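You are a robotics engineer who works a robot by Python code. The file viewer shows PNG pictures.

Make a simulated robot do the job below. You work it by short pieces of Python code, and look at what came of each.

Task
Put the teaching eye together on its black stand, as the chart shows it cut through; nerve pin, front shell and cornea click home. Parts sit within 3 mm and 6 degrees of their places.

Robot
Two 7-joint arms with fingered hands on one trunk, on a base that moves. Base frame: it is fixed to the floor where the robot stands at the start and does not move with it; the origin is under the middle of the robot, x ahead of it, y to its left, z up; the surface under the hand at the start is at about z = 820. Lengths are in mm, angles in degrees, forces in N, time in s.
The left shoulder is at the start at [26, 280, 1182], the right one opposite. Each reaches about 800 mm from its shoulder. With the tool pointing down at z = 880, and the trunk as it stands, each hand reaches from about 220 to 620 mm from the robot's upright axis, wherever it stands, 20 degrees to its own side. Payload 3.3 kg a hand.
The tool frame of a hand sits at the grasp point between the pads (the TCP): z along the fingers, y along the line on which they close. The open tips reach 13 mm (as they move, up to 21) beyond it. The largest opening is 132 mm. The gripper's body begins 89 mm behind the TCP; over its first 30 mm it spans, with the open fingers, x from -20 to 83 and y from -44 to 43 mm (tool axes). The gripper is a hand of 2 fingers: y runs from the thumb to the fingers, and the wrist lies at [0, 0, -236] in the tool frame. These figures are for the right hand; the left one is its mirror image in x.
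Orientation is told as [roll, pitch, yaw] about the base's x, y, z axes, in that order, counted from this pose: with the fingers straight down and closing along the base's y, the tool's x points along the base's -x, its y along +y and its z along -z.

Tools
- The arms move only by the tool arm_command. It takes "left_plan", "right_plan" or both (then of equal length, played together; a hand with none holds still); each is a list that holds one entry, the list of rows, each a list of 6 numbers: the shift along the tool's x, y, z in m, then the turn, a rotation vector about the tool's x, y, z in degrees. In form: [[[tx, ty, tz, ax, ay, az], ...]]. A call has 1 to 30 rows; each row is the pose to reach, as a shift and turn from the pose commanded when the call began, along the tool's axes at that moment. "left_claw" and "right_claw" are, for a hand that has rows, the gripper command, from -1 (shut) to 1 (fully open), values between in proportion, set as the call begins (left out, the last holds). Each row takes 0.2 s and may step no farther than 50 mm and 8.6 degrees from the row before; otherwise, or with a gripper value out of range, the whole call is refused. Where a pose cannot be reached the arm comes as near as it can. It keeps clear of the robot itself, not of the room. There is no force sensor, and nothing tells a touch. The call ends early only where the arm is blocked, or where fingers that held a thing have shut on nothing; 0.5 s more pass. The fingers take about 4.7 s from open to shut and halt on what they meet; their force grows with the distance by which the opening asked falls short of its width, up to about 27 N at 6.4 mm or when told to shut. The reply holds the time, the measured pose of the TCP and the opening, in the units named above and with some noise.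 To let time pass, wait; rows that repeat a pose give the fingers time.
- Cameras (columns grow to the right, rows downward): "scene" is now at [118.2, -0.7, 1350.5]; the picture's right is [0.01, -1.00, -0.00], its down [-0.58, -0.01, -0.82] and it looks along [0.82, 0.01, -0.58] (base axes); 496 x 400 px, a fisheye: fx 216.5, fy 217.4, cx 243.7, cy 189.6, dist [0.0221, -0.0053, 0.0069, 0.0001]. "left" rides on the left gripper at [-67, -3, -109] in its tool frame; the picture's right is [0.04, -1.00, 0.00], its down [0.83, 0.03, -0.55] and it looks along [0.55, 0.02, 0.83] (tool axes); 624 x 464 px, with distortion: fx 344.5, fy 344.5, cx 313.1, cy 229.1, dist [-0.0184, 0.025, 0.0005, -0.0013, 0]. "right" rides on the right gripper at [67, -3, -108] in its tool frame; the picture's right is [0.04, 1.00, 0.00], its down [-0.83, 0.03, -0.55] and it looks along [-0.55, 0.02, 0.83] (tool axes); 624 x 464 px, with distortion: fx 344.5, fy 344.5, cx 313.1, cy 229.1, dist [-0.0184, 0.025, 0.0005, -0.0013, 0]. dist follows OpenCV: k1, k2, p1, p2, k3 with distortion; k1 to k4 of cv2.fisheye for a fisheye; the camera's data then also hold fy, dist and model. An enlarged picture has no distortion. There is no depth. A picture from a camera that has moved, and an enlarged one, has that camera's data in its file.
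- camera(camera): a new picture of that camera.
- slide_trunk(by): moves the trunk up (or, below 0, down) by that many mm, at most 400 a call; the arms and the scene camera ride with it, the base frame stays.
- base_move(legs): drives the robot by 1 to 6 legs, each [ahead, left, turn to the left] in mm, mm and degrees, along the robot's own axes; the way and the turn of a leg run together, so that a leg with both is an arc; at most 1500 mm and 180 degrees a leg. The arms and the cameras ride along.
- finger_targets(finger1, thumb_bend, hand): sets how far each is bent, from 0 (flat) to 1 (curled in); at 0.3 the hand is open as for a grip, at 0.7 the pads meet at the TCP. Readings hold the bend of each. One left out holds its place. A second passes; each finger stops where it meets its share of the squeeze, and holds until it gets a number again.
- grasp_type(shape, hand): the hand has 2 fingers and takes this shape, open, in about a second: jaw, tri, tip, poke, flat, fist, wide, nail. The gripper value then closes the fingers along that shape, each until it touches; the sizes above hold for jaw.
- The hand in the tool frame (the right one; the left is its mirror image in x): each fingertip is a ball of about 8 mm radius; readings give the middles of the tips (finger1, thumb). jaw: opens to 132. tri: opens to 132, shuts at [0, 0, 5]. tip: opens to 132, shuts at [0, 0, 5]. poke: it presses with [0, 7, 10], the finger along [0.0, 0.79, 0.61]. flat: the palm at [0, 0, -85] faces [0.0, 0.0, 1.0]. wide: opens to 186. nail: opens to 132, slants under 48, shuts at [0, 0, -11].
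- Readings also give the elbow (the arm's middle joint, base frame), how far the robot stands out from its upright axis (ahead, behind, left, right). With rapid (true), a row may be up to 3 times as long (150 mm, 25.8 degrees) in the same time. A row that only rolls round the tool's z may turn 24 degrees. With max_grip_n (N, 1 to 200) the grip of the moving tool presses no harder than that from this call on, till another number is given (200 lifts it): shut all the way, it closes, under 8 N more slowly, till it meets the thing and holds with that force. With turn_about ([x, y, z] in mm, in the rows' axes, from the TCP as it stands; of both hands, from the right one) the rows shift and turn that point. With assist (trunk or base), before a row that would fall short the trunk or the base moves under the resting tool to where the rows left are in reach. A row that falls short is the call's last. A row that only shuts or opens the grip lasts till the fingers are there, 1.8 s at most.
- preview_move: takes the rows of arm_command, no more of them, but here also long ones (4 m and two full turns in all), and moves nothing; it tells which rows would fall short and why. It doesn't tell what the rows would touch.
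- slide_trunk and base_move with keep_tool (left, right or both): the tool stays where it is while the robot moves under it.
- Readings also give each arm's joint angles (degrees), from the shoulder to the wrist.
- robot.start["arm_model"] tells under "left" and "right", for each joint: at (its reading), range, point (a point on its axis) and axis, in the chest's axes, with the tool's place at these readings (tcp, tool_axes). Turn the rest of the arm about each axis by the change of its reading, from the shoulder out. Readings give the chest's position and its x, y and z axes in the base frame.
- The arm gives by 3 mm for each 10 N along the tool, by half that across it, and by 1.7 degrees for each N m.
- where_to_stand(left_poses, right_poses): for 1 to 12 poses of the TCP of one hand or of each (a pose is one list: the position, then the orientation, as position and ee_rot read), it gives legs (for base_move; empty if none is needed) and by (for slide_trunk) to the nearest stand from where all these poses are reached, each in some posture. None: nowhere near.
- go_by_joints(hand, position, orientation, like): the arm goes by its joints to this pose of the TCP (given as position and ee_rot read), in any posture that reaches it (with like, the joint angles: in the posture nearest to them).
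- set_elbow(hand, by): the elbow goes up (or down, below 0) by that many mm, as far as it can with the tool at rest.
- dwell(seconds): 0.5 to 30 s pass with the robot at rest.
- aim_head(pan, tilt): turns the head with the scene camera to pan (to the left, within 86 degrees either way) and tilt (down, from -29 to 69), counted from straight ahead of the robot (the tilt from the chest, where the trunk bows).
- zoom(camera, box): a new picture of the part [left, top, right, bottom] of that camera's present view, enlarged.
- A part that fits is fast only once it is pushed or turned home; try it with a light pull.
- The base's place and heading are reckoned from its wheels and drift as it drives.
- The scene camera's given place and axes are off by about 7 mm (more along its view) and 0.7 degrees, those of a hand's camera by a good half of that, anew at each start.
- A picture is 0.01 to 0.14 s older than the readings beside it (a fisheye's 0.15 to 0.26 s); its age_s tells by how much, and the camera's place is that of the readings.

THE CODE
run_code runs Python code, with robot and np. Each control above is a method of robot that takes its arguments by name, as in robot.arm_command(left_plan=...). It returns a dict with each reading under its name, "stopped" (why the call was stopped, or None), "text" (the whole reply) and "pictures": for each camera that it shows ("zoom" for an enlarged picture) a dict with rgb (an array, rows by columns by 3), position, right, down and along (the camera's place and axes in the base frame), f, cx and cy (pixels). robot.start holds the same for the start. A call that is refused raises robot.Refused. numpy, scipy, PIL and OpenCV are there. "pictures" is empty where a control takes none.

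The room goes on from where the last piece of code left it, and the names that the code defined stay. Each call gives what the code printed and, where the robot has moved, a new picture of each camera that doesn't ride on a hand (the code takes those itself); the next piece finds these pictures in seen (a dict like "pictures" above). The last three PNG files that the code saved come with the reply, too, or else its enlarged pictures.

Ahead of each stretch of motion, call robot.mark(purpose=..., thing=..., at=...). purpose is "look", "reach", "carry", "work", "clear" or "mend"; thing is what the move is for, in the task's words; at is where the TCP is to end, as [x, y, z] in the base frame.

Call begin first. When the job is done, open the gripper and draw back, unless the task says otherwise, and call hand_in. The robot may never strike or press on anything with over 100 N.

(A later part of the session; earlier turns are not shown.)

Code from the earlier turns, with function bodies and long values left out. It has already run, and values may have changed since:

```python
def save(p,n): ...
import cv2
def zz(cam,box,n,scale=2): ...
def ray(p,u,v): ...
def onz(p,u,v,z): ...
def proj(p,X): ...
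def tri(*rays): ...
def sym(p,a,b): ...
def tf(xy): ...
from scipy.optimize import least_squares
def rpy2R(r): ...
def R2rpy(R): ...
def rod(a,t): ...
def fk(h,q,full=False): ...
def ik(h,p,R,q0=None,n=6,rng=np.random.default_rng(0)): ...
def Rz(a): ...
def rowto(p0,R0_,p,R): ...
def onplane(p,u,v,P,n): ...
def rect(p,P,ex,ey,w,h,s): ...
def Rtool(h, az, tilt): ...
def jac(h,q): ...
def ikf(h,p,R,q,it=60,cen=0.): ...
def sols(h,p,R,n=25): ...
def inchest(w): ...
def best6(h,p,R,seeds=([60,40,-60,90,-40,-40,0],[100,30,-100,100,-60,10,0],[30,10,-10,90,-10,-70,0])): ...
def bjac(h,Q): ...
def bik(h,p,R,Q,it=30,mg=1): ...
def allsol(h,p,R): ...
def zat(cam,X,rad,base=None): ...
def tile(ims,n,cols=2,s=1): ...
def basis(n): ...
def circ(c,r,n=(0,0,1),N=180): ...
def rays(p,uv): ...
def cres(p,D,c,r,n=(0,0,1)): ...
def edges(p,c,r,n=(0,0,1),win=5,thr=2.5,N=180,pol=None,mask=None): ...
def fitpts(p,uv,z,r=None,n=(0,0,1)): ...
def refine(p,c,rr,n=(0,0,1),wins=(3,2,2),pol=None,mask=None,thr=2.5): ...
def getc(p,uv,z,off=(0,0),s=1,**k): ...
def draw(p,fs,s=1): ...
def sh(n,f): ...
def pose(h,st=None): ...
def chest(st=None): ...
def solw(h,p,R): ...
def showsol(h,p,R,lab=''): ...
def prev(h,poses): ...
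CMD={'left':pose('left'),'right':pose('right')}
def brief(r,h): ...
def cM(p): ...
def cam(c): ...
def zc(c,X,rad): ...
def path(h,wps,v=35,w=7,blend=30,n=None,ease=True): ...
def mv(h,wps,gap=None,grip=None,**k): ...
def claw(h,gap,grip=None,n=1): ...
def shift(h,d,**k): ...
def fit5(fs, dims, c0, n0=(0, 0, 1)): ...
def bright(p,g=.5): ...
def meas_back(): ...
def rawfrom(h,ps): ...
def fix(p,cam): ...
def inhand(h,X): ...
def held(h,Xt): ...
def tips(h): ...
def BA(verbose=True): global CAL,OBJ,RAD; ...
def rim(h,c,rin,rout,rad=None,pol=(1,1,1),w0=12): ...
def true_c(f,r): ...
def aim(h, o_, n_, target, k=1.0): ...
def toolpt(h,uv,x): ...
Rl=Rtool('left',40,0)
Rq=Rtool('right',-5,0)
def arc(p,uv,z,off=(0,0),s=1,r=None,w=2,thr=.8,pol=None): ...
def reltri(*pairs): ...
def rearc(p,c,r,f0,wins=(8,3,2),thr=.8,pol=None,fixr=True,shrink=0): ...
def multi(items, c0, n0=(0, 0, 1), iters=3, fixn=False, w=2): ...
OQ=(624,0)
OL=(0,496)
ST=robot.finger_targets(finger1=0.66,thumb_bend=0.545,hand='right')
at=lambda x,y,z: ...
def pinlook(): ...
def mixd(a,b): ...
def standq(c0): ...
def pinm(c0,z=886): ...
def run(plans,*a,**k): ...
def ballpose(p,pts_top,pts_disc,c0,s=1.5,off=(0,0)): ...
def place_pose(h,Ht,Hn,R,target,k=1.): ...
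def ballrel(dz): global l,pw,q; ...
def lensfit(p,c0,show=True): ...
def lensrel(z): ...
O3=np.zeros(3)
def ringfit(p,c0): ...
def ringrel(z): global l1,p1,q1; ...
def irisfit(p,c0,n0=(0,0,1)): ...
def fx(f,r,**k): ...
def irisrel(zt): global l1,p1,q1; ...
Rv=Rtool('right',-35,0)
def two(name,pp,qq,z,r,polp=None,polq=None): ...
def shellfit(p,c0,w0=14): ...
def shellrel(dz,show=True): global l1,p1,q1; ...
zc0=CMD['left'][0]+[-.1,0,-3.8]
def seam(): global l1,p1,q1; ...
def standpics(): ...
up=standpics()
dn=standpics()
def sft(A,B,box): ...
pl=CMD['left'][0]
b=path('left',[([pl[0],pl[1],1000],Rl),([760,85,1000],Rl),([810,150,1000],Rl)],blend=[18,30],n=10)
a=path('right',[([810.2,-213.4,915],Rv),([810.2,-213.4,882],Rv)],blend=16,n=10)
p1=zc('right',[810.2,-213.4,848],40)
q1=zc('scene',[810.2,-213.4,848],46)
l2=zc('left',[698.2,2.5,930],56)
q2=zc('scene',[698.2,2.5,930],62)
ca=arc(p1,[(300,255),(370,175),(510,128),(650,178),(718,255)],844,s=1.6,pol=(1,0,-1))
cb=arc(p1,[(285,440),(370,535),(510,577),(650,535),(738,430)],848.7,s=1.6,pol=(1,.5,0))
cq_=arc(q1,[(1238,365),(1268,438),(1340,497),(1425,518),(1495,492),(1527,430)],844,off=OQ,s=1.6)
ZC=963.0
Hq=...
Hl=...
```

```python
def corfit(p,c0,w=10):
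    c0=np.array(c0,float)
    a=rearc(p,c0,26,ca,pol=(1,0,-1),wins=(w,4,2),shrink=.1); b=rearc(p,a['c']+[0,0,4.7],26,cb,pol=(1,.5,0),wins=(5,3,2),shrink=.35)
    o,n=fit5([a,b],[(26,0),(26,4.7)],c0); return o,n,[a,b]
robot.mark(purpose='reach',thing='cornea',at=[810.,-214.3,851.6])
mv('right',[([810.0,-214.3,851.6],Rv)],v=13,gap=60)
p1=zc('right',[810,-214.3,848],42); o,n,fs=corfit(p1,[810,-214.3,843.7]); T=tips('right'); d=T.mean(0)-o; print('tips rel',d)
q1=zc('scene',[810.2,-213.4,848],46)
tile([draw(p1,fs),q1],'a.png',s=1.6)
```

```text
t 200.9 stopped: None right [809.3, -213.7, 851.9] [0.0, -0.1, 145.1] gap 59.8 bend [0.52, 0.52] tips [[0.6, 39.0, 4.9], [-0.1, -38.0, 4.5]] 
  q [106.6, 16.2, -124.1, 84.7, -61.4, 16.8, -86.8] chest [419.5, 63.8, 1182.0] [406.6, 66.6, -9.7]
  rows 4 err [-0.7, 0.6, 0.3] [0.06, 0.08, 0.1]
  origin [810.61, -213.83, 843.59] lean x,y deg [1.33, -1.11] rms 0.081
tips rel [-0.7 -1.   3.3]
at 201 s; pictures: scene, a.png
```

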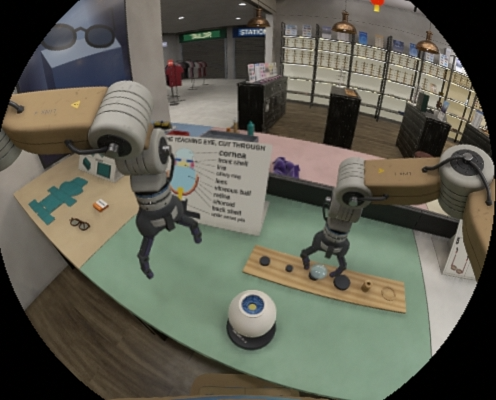

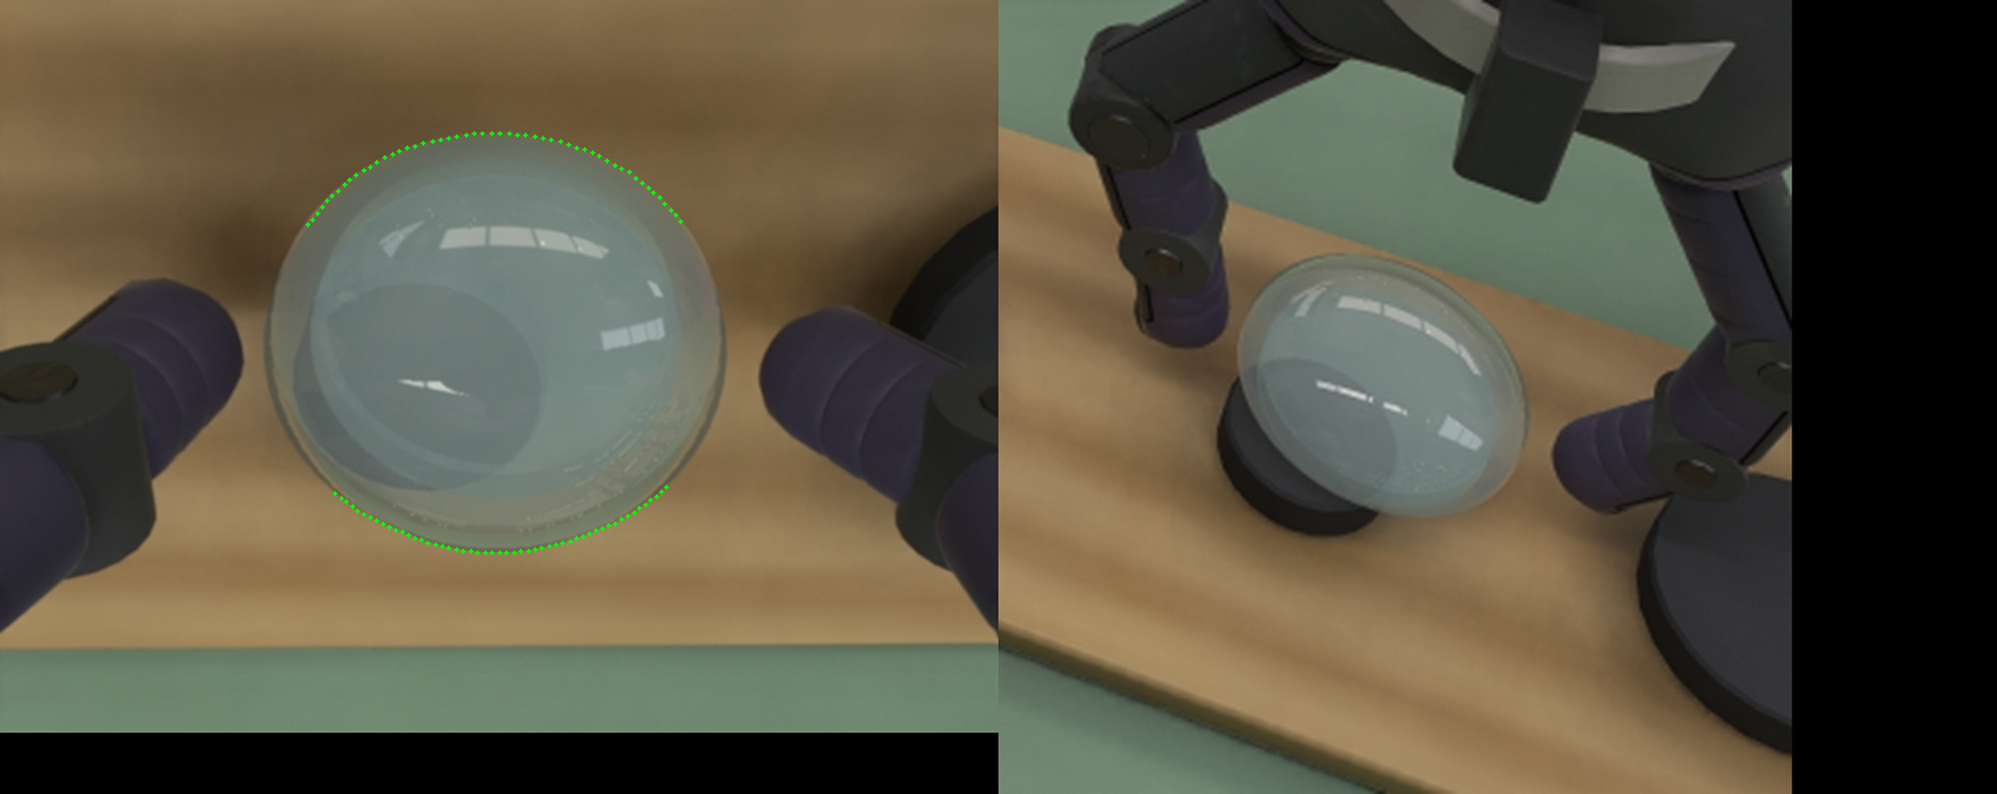

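```python
claw('right',0,grip=5,n=2)
p1=zc('right',[810,-214.3,848],42); o,n,fs=corfit(p1,o); T=tips('right'); print('tips rel',T.mean(0)-o); Hc=inhand('right',o); n0_=n.copy(); print(Hc)
q1=zc('scene',[810.2,-213.4,848],46)
tile([draw(p1,fs),q1],'a.png',s=1.6)
```

```text
t 202.1 stopped: None right [809.3, -213.7, 851.9] [0.0, -0.1, 145.1] gap 48.3 bend [0.56, 0.55] tips [[-0.2, 31.8, 5.0], [0.7, -32.0, 4.3]] 
  q [106.6, 16.2, -124.1, 84.7, -61.4, 16.7, -86.8] chest [419.6, 63.7, 1182.0] [406.6, 66.6, -9.7]
  rows 2 err [-0.7, 0.6, 0.3] [0.06, 0.08, 0.1]
  origin [810.4, -214.67, 843.94] lean x,y deg [1.15, -1.91] rms 0.066
tips rel [-0.1  0.3  3. ]
[0.5 0.1 7.7]
at 202 s; pictures: scene, a.png
```

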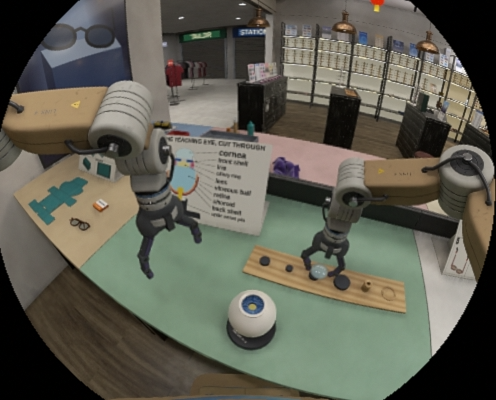

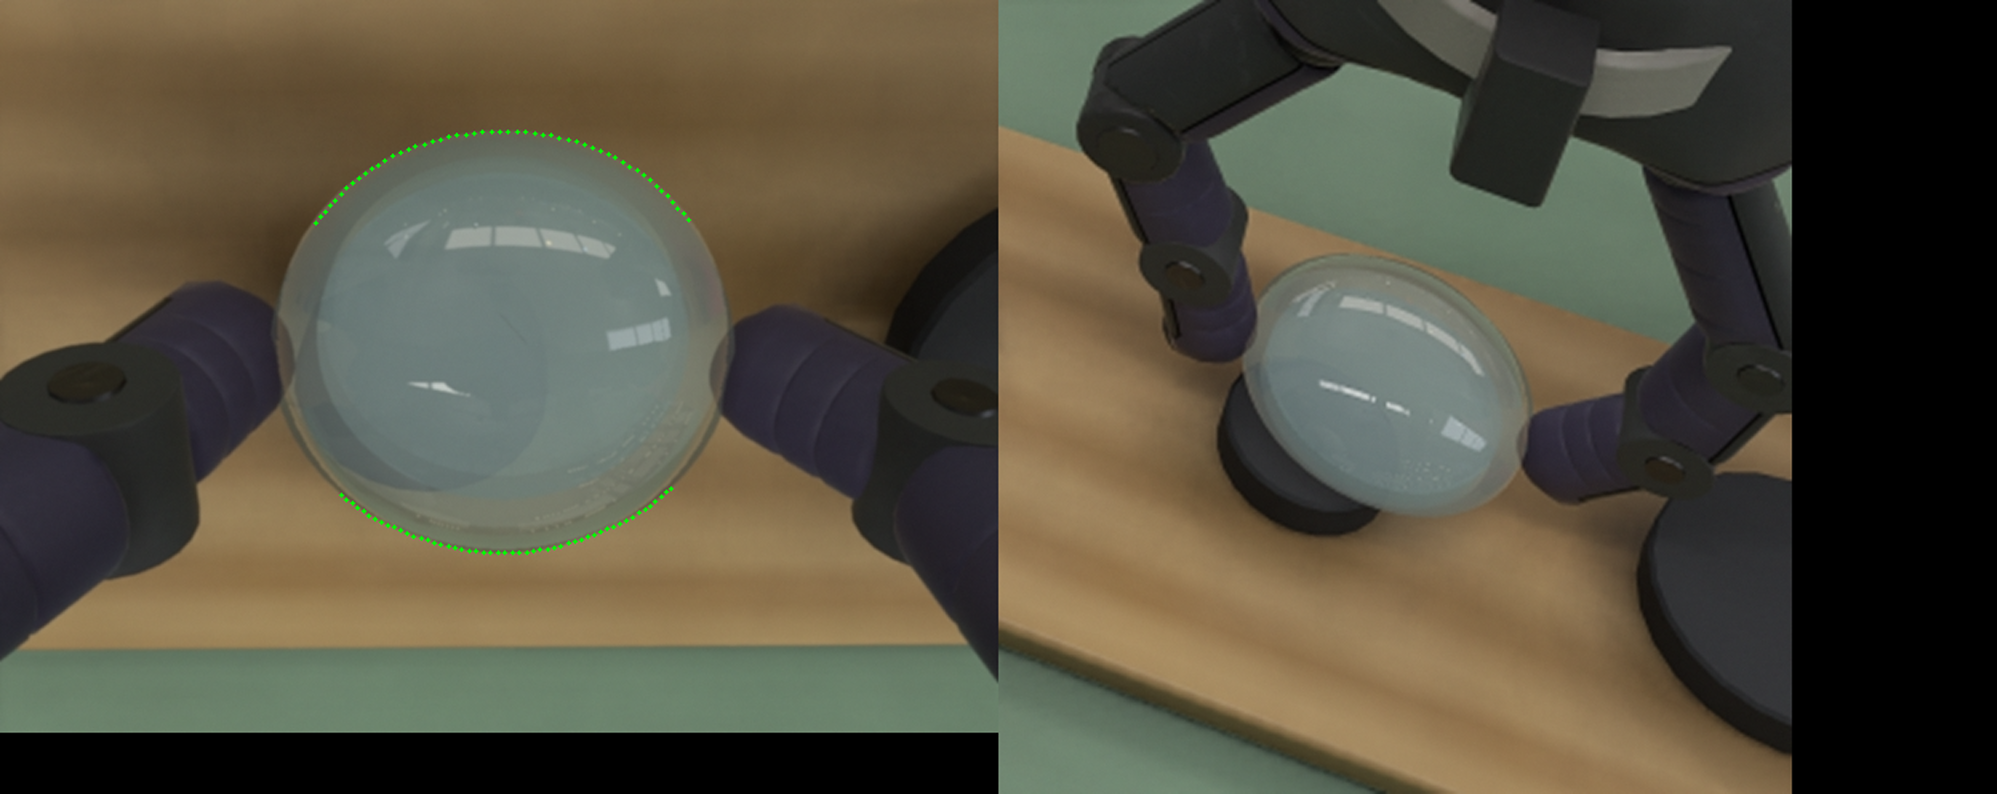

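```python
tp=np.array([698.0,2.5,974.5])-Rq@Hc; print(tp)
robot.mark(purpose='carry',thing='cornea',at=[float(tp[0]),float(tp[1]),974.])
shift('right',[0,0,10],n=2)
p1=zc('right',held('right',Hc)+[0,0,4],42); o,n,fs=corfit(p1,held('right',Hc)); d=inhand('right',o)-Hc; print('slip',d,ST['right_finger_gap'])
if np.linalg.norm(d)<1 and ST['right_finger_gap']>45 and np.degrees(np.linalg.norm(n-n0_))<3:
    p0=CMD['right'][0]
    mv('right',[(p0+[0,0,35],Rv),([745,-85,1004],Rtool('right',-12,0)),([tp[0],tp[1],1004],Rq),(tp,Rq)],v=28,blend=[16,35,14])
    p1=zc('right',[698,2.5,968],42); q1=zc('scene',[698,2.5,968],44); l1=zc('left',[698,2.5,968],32)
    tile([p1,q1,l1],'a.png',s=1.6)
else: tile([draw(p1,fs)],'a.png',s=1.6)
```

```text
[697.5   2.6 982.2]
t 203.0 stopped: None right [811.2, -214.5, 860.8] [0.0, 0.0, 145.1] gap 47.8 bend [0.56, 0.56] tips [[-0.2, 31.8, 5.0], [0.7, -32.0, 4.3]] 
  q [107.9, 16.5, -123.6, 85.3, -62.2, 17.5, -86.7] chest [419.6, 63.8, 1182.0] [406.6, 66.6, -9.7]
  rows 2 err [1.2, -0.2, -0.8] [0.0, 0.0, 0.1]
  origin [810.35, -214.64, 853.75] lean x,y deg [1.3, -1.86] rms 0.058
slip [-0.1  0.   0.2] 47.8
t 207.0 stopped: None right [698.3, 2.3, 981.1] [-0.1, 0.0, 175.1] gap 47.8 bend [0.56, 0.56] tips [[-0.2, 31.8, 5.0], [0.7, -32.0, 4.3]] 
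  q [124.7, -6.7, -101.1, 101.7, -67.8, 28.8, -74.2] chest [418.3, 65.8, 1181.8] [406.6, 66.7, -9.7]
  rows 14 err [0.83, -0.32, -1.06] [0.1, -0.01, 0.1]
at 207 s; pictures: scene, a.png
```

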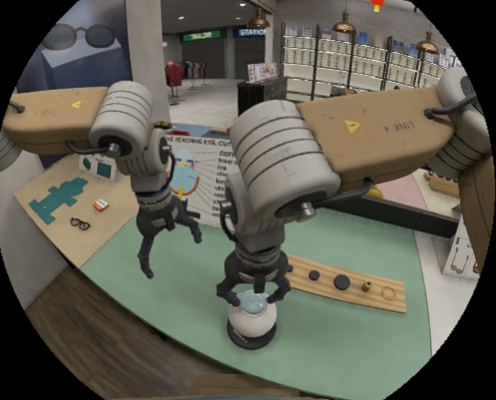

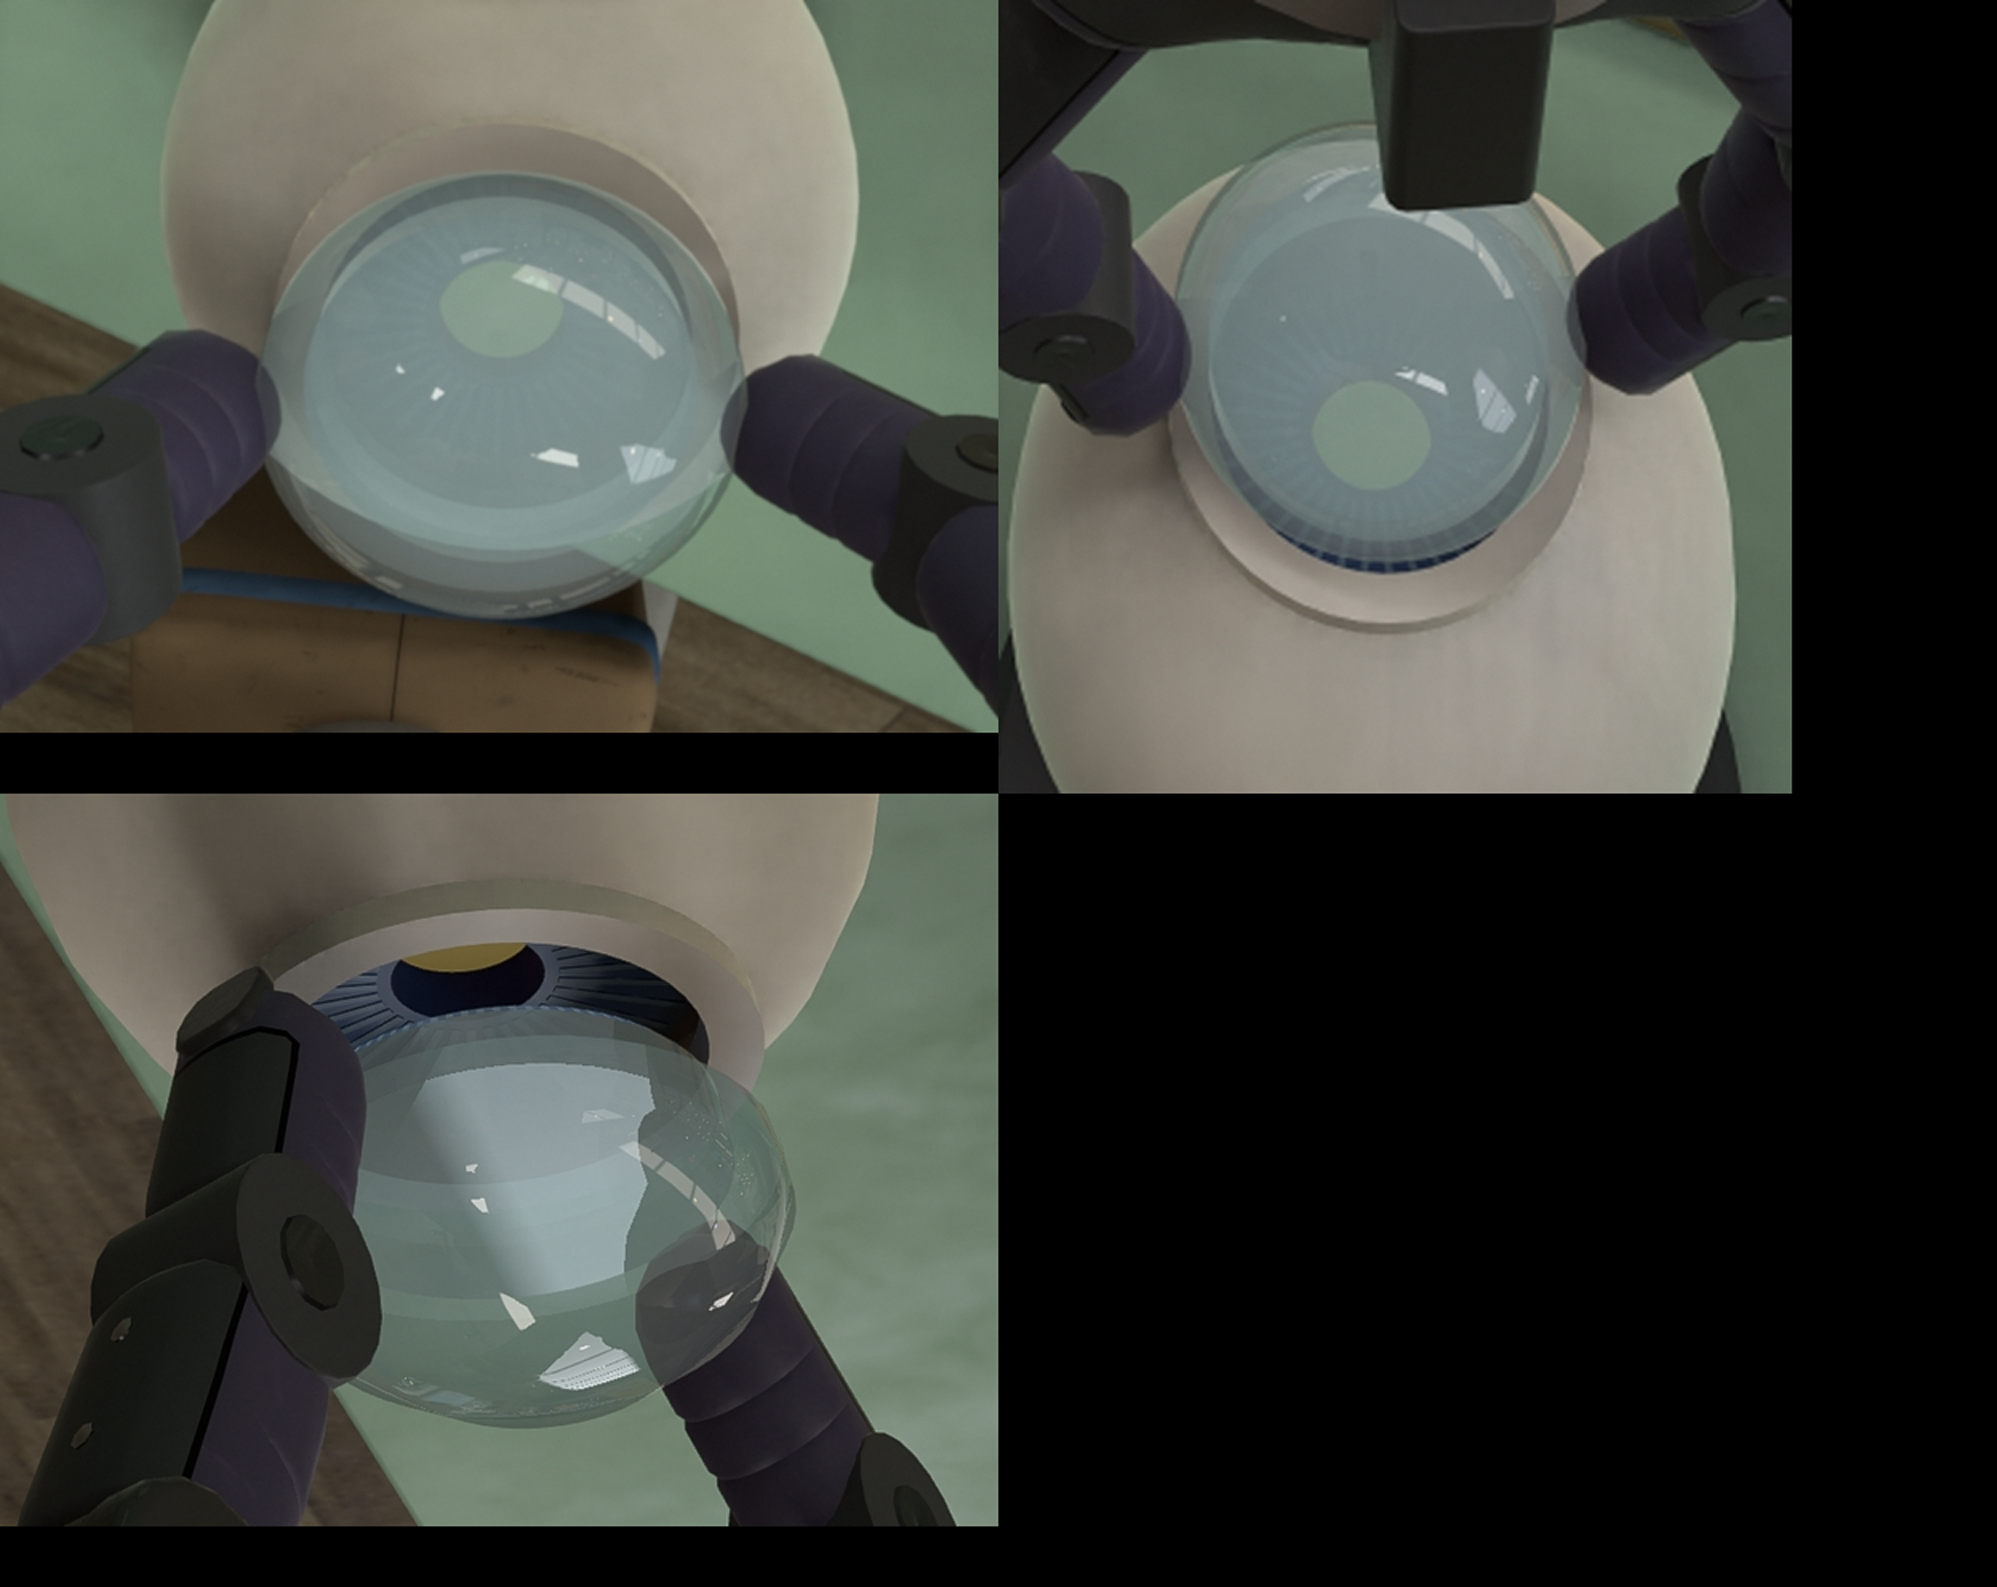

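```python
zp=968.5
Ph=arc(p1,[(335,293),(390,228),(500,197),(610,228),(672,295)],zp,s=1.6,pol=(-1,-1,-1),thr=.5); sh('plug h free',Ph)
Ph2=arc(p1,[(350,430),(400,478),(505,508),(610,480)],zp,s=1.6,pol=(1,1,1),thr=.3); sh('plug h far',Ph2)
D=rays(p1,np.vstack([Ph['E'],Ph2['E']])); s_=least_squares(lambda x:cres(p1,D,np.r_[x[:2],zp],x[2]),[698,2,21],loss='soft_l1',f_scale=.1); print('plug both',s_.x.round(2).tolist()); RP=float(s_.x[2])
Ph=fx(Ph,RP,pol=(-1,-1,-1),thr=.5)
Pq=fx(arc(q1,[(1225,440),(1280,510),(1380,541),(1480,508),(1535,440)],zp,off=OQ,s=1.6,pol=(-1,-1,-1),thr=.5,r=RP),RP,pol=(-1,-1,-1),thr=.5)
Pl=fx(arc(l1,[(360,1048),(420,1019),(510,1006),(600,1014),(660,1037)],zp-1.8,off=OL,s=1.6,pol=(-1,-1,-1),r=RP),RP,pol=(-1,-1,-1))
Oh=fx(arc(p1,[(318,300),(325,280),(370,217),(500,174),(630,217),(680,280),(690,310)],ZC,s=1.6,pol=(1,1,1),r=21.82),21.82,pol=(1,1,1))
Oq=fx(arc(q1,[(1215,430),(1225,470),(1285,542),(1385,575),(1480,542),(1535,470)],ZC,off=OQ,s=1.6,pol=(1,1,1),r=21.82),21.82,pol=(1,1,1))
Ol=fx(arc(l1,[(320,1000),(400,960),(510,942),(620,957),(690,1005),(708,1050)],ZC-1.8,off=OL,s=1.6,pol=(1,1,1),r=21.82),21.82,pol=(1,1,1))
for k,f in dict(Ph=Ph,Pq=Pq,Pl=Pl,Oh=Oh,Oq=Oq,Ol=Ol).items(): sh(k,f)
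X=reltri((Ph,Oh),(Pq,Oq),(Pl,Ol))
c_,n_,ff=multi([(l1,[(430,1080),(490,1066),(550,1063),(610,1069),(650,1080)],OL,1.6,21.2,0,(-1,-1,-1)),(l1,[(400,1292),(470,1299),(550,1292),(620,1270)],OL,1.6,21.2,0,(-1,-1,-1)),(l1,[(715,1122),(730,1145),(735,1170),(728,1195)],OL,1.6,21.2,0,None)],[698,2,973],iters=0)
tile([draw(p1,[Ph,Ph2,Oh]),draw(q1,[Pq,Oq]),draw(l1,[Pl,Ol])],'a.png',s=1.3)
```

```text
plug h free [697.74, 2.55, 968.5] r 21.77 n 60 rms 0.03
plug h far [701.15, 1.93, 968.5] r 21.15 n 48 rms 0.04
plug both [699.84, 2.31, 19.96]
Ph [697.49, 2.36, 968.5] r 19.96 n 24 rms 0.19
Pq [696.83, 3.71, 968.5] r 19.96 n 32 rms 0.20
Pl [699.2, 1.33, 966.7] r 19.96 n 43 rms 0.10
Oh [698.26, 2.15, 963.0] r 21.82 n 70 rms 0.08
Oq [697.56, 2.9, 963.0] r 21.82 n 69 rms 0.07
Ol [698.47, 1.56, 961.2] r 21.82 n 67 rms 0.08
  rel [-0.26, 0.16, 5.35] miss [0.52, 0.71, 1.01]
  origin [702.1, 5.9, 975.92] lean [0.02, -1.72] rms 0.19 [5, 4, 4]
at 207 s; pictures: a.png
```

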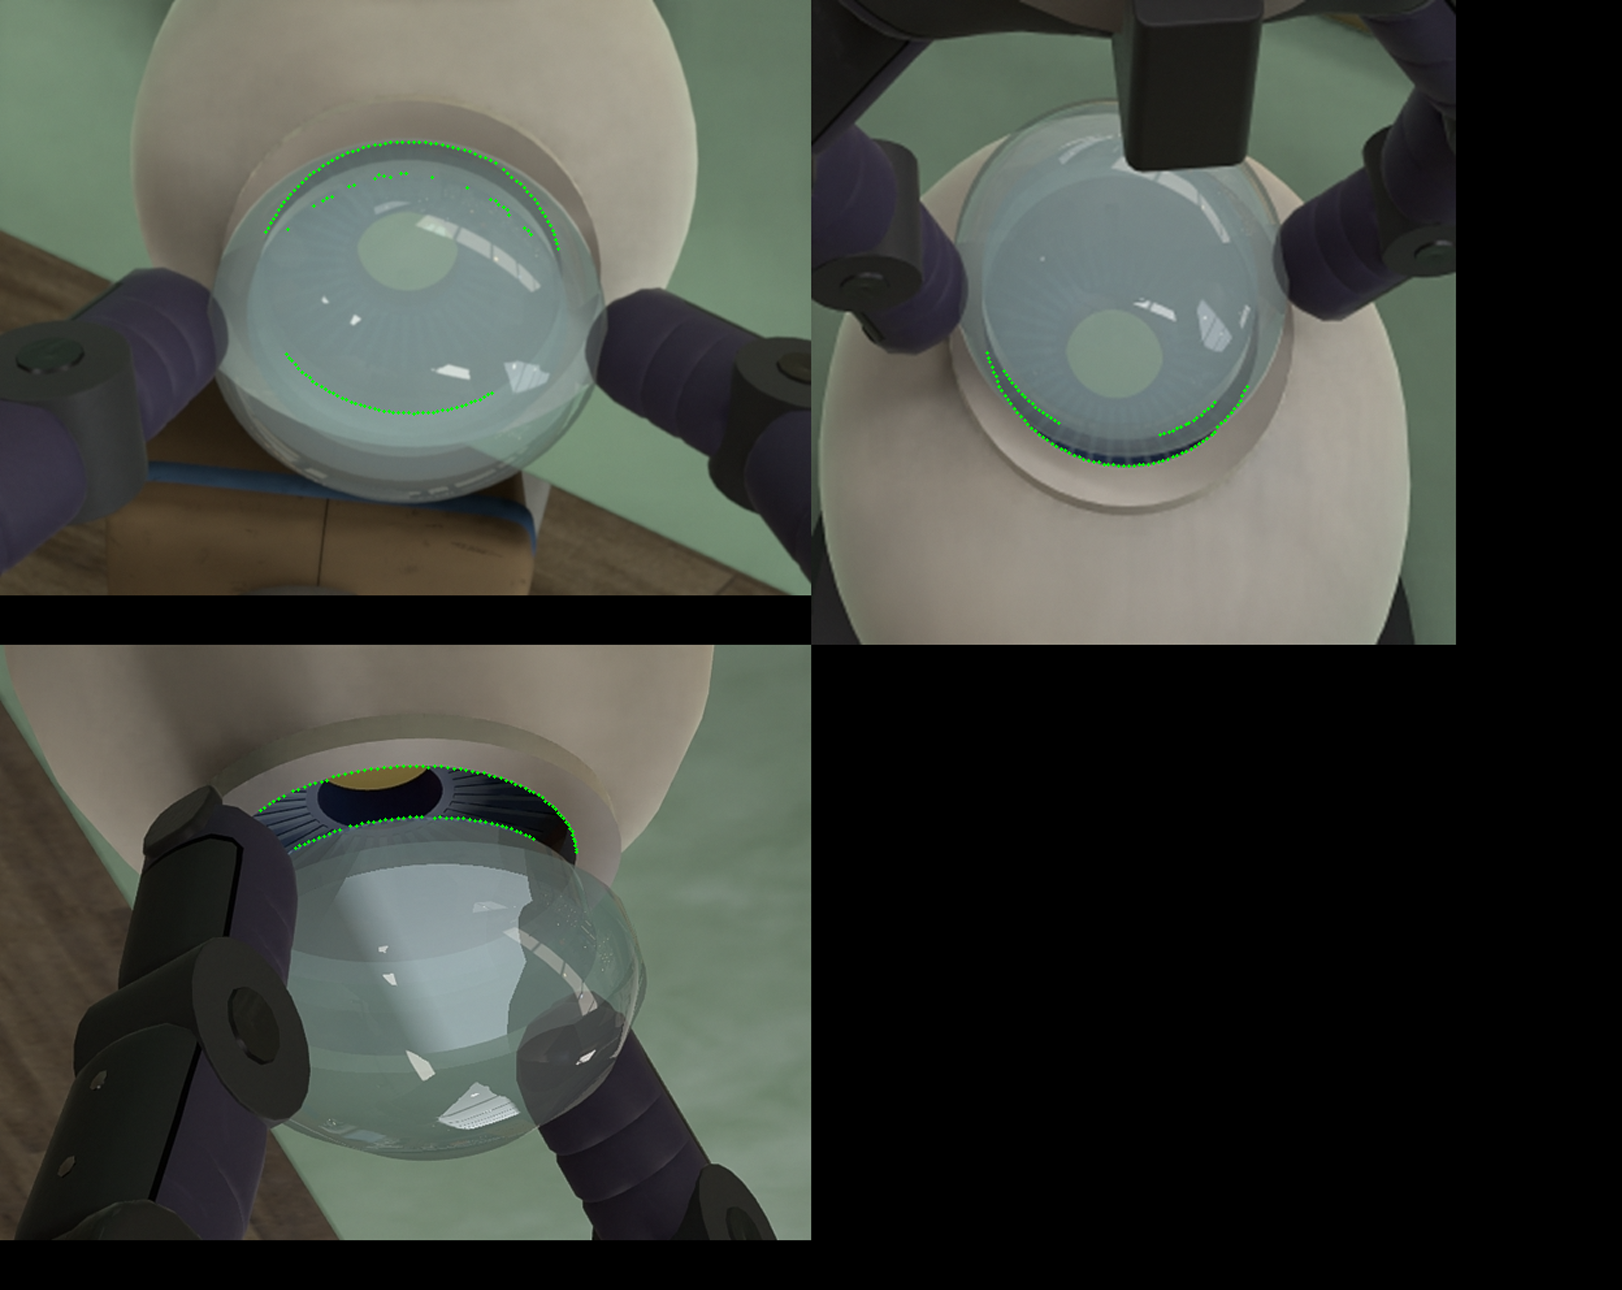

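```python
RP=21.3
Ph=fx(arc(p1,[(335,293),(390,228),(500,197),(610,228),(672,295)],zp,s=1.6,pol=(-1,-1,-1),thr=.5,r=RP),RP,pol=(-1,-1,-1),thr=.5)
Pq=fx(arc(q1,[(1225,440),(1280,510),(1380,541),(1480,508),(1535,440)],zp,off=OQ,s=1.6,pol=(-1,-1,-1),thr=.5,r=RP),RP,pol=(-1,-1,-1),thr=.5)
Pl=fx(arc(l1,[(360,1048),(420,1019),(510,1006),(600,1014),(660,1037)],zp-1.8,off=OL,s=1.6,pol=(-1,-1,-1),r=RP),RP,pol=(-1,-1,-1))
for k,f in dict(Ph=Ph,Pq=Pq,Pl=Pl).items(): sh(k,f)
X=reltri((Ph,Oh),(Pq,Oq),(Pl,Ol))
# flange bottom edge against the collar's outer edge
Nh=fx(arc(p1,[(285,297),(330,238),(400,190),(450,175),(560,176),(630,203),(690,255),(725,305)],zp+6,s=1.6,pol=(1,0,-1),r=26),26,pol=(1,0,-1))
Nq=fx(arc(q1,[(1185,415),(1220,485),(1270,530),(1380,563),(1500,525),(1550,470),(1582,400)],zp+6,off=OQ,s=1.6,r=26),26)
Nl=fx(arc(l1,[(375,1070),(450,1043),(540,1035),(630,1043),(700,1063),(745,1088)],zp+6-1.8,off=OL,s=1.6,r=26),26)
for k,f in dict(Nh=Nh,Nq=Nq,Nl=Nl).items(): sh(k,f)
X=reltri((Nh,Oh),(Nq,Oq),(Nl,Ol))
tile([draw(p1,[Ph,Nh,Oh]),draw(q1,[Pq,Nq,Oq]),draw(l1,[Pl,Nl,Ol])],'a.png',s=1.3)
```

```text
Ph [698.28, 2.49, 968.5] r 21.30 n 59 rms 0.09
Pq [698.41, 3.21, 968.5] r 21.30 n 62 rms 0.07
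Pl [698.1, 0.38, 966.7] r 21.30 n 41 rms 0.11
  rel [0.58, 0.26, 6.4] miss [0.08, 0.19, 0.25]
Nh [698.24, 2.46, 974.5] r 26.00 n 62 rms 0.04
Nq [698.4, 3.21, 974.5] r 26.00 n 45 rms 0.12
Nl [698.56, 0.3, 972.7] r 26.00 n 41 rms 0.08
  rel [0.69, 0.17, 12.29] miss [0.25, 0.3, 0.49]
at 207 s; pictures: a.png
```

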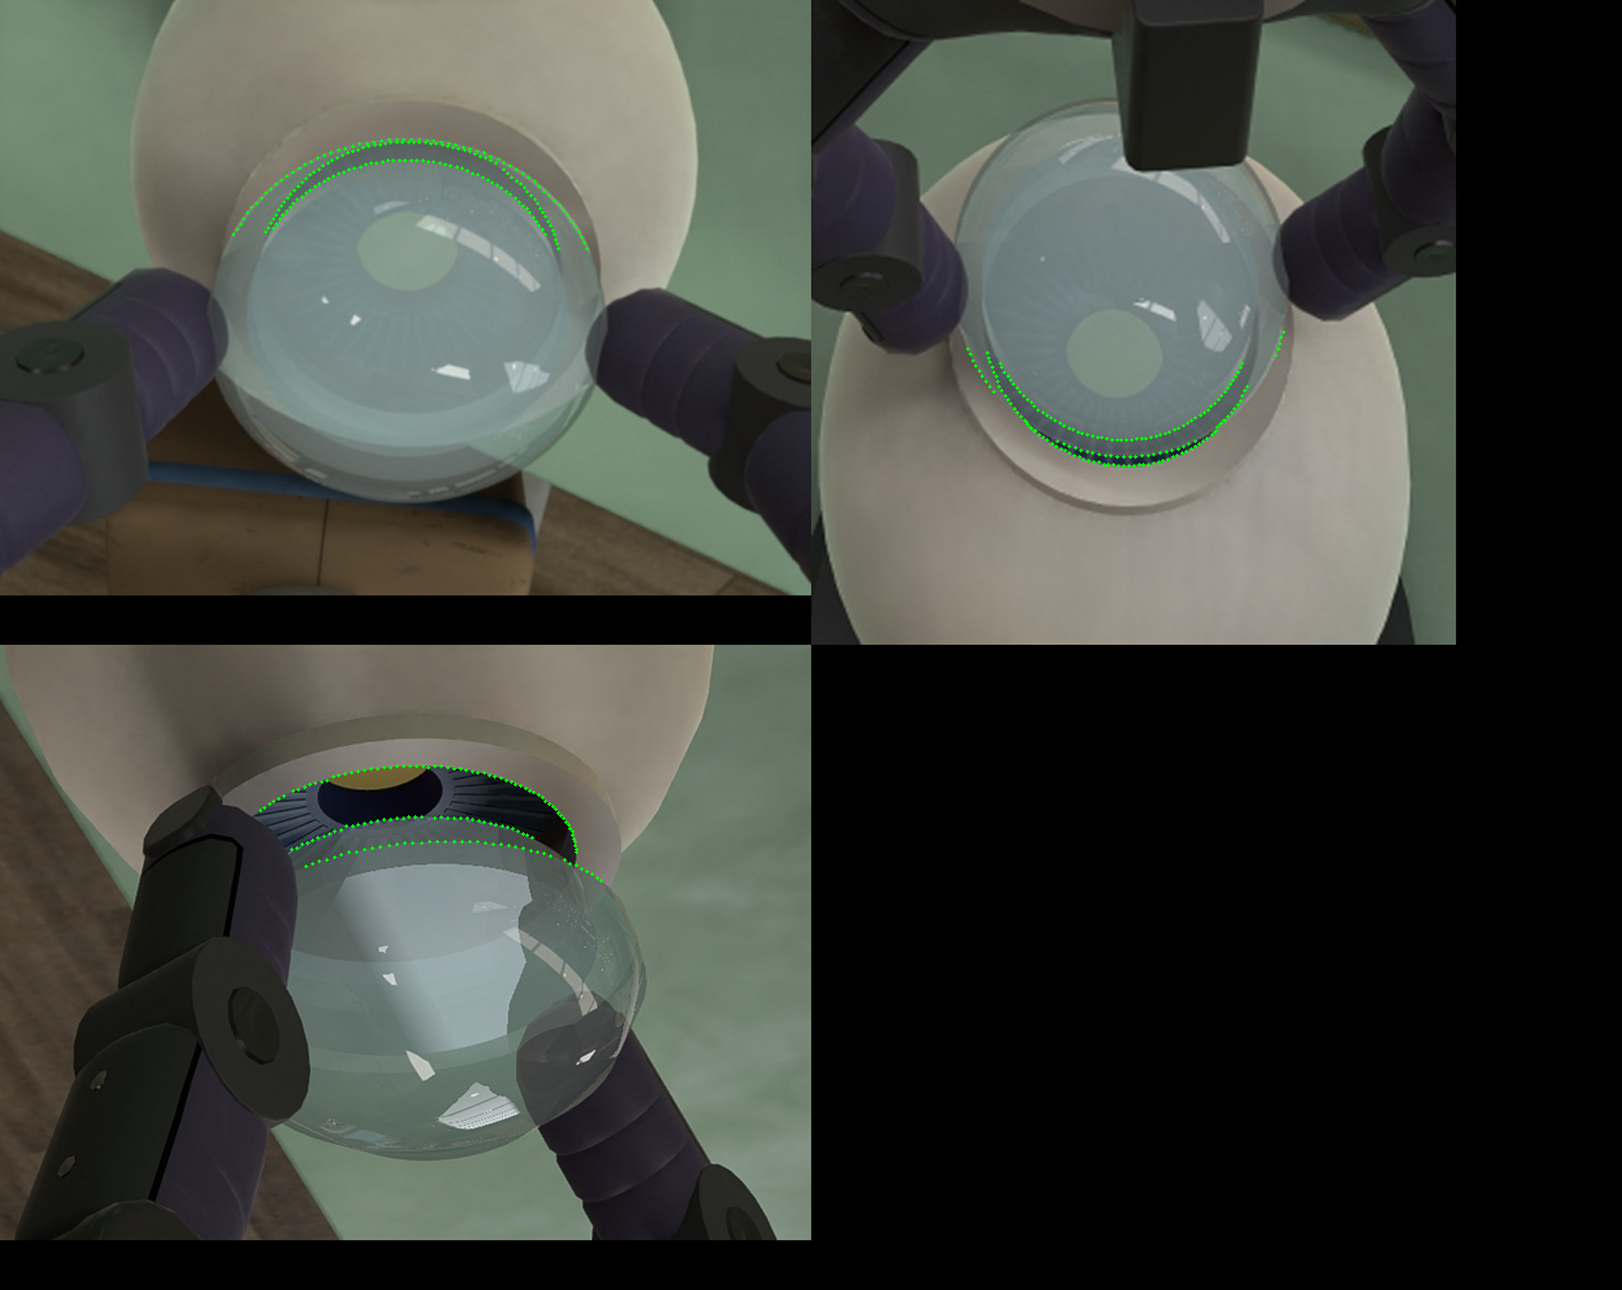

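```python
Uh=fx(arc(p1,[(310,215),(390,155),(500,133),(620,160),(700,225)],ZC,s=1.6,r=27.3,pol=(0,1,0),thr=.3,w=3),27.3,pol=(0,1,0),thr=.3)
Uq=fx(arc(q1,[(1200,520),(1280,595),(1385,623),(1490,595),(1565,510)],ZC,off=OQ,s=1.6,r=27.3,pol=(-1,-1,-1),thr=.5),27.3,pol=(-1,-1,-1),thr=.5)
Ul=fx(arc(l1,[(290,968),(390,924),(510,909),(630,922),(720,965)],ZC-1.8,off=OL,s=1.6,r=27.3,pol=(-1,-1,-1)),27.3,pol=(-1,-1,-1))
dU=[o_['c']-u['c'] for o_,u in ((Oh,Uh),(Oq,Uq),(Ol,Ul))]; print(dU)
def correl(dz):
    global p1,q1,l1
    p1=zc('right',[698,2.5,965],42); q1=zc('scene',[698,2.5,965],44); l1=zc('left',[698,2.5,963],32)
    U=[rearc(p1,Uh['c'],27.3,Uh,pol=(0,1,0),thr=.3,wins=(5,3,2)),rearc(q1,Uq['c'],27.3,Uq,pol=(-1,-1,-1),thr=.5,wins=(3,2,2)),rearc(l1,Ul['c'],27.3,Ul,pol=(-1,-.5,-1),wins=(3,2,2),thr=.4,shrink=.1)]
    C=[u['c']+d for u,d in zip(U,dU)]
    N=[rearc(p,c+[0,0,dz],26,f,pol=(1,0,-1),wins=(6,3,2),thr=.4,shrink=.1) for p,c,f in zip((p1,q1,l1),C,(Nh,Nq,Nl))]
    for k,f in enumerate(U+N): sh(k,f)
    X=reltri(*zip(N,C))
    tile([draw(p,[u,f]) for p,u,f in zip((p1,q1,l1),U,N)],'a.png',s=1.6); return X
shift('right',[-.55,-.2,-5.4],n=3)
X=correl(6.9)
```

```text
[array([0.1, 0. , 0. ]), array([-0.,  0.,  0.]), array([0.1, 0. , 0. ])]
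t 207.8 stopped: None right [696.4, 2.7, 976.5] [-0.1, -0.1, 175.0] gap 47.8 bend [0.56, 0.56] tips [[-0.2, 31.8, 5.0], [0.7, -32.0, 4.3]] 
  q [124.0, -7.0, -101.5, 101.8, -67.5, 28.0, -74.0] chest [418.3, 65.8, 1181.8] [406.6, 66.6, -9.7]
  rows 3 err [-0.52, 0.28, -0.26] [0.11, 0.09, -0.0]
0 [697.92, 2.12, 963.0] r 27.30 n 46 rms 0.06
1 [697.62, 2.9, 963.0] r 27.30 n 40 rms 0.03
2 [698.36, 1.52, 961.2] r 27.30 n 31 rms 0.04
3 [697.99, 2.22, 969.9] r 26.00 n 54 rms 0.09
4 [697.97, 2.18, 969.9] r 26.00 n 63 rms 0.07
5 [698.97, 1.63, 968.1] r 26.00 n 35 rms 0.20
  rel [0.23, -0.26, 6.93] miss [0.4, 0.48, 0.24]
at 208 s; pictures: scene, a.png
```

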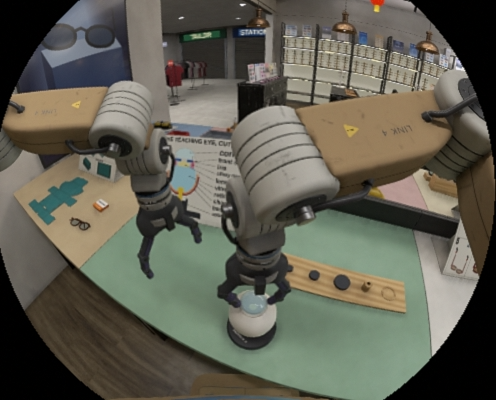

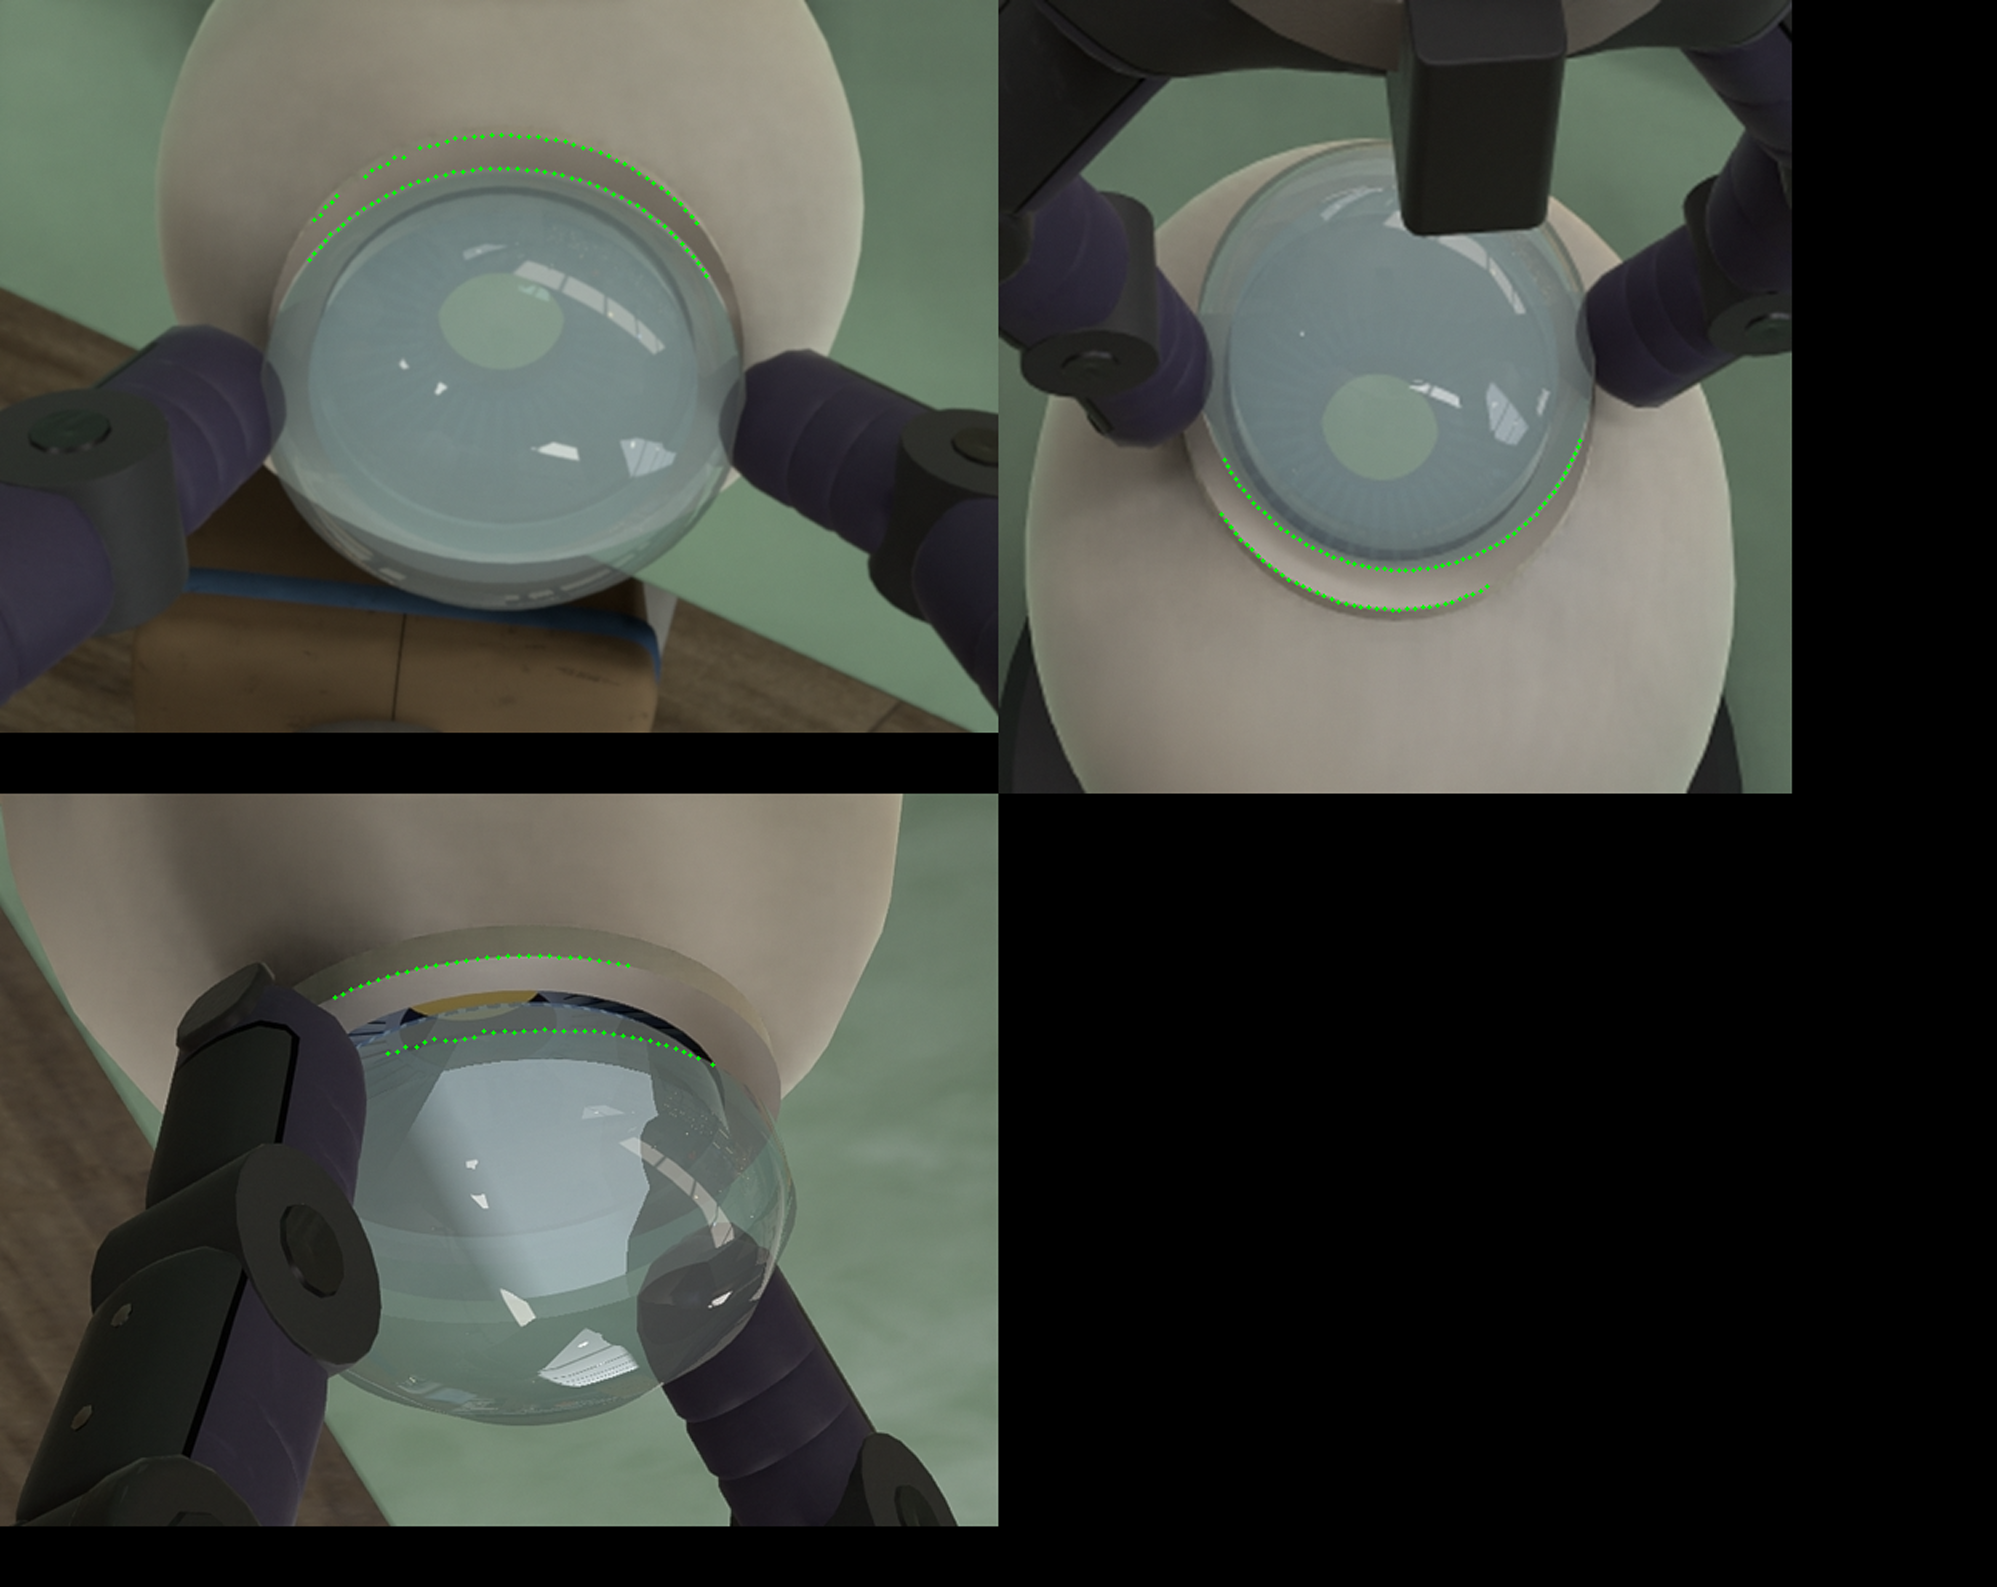

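```python
p0=CMD['right'][0]
run({'right':[(p0+[-.15,.3,-.6],Rq),(p0+[-.15,.3,-1.8],Rq),(p0+[-.15,.3,-3.3],Rq)]},{'right':None})
X=correl(3.6)
```

```text
t 208.7 stopped: None right [696.6, 3.5, 973.4] [-0.1, -0.1, 175.0] gap 47.8 bend [0.56, 0.56] tips [[-0.2, 31.8, 5.0], [0.7, -32.0, 4.3]] 
  q [123.6, -7.0, -101.6, 102.1, -67.4, 27.5, -73.7] chest [418.4, 65.8, 1181.8] [406.6, 66.6, -9.7]
  rows 3 err [-0.17, 0.78, -0.06] [0.11, 0.09, -0.0]
0 [698.32, 2.41, 963.0] r 27.30 n 45 rms 0.07
1 [697.66, 2.89, 963.0] r 27.30 n 40 rms 0.03
2 [698.25, 1.49, 961.2] r 27.30 n 31 rms 0.05
3 [698.11, 2.54, 966.6] r 26.00 n 54 rms 0.16
4 [698.12, 2.8, 966.6] r 26.00 n 63 rms 0.04
5 [699.68, 0.98, 964.8] r 26.00 n 33 rms 0.20
  rel [0.57, -0.19, 3.81] miss [0.71, 0.18, 0.83]
at 209 s; pictures: scene, a.png
```

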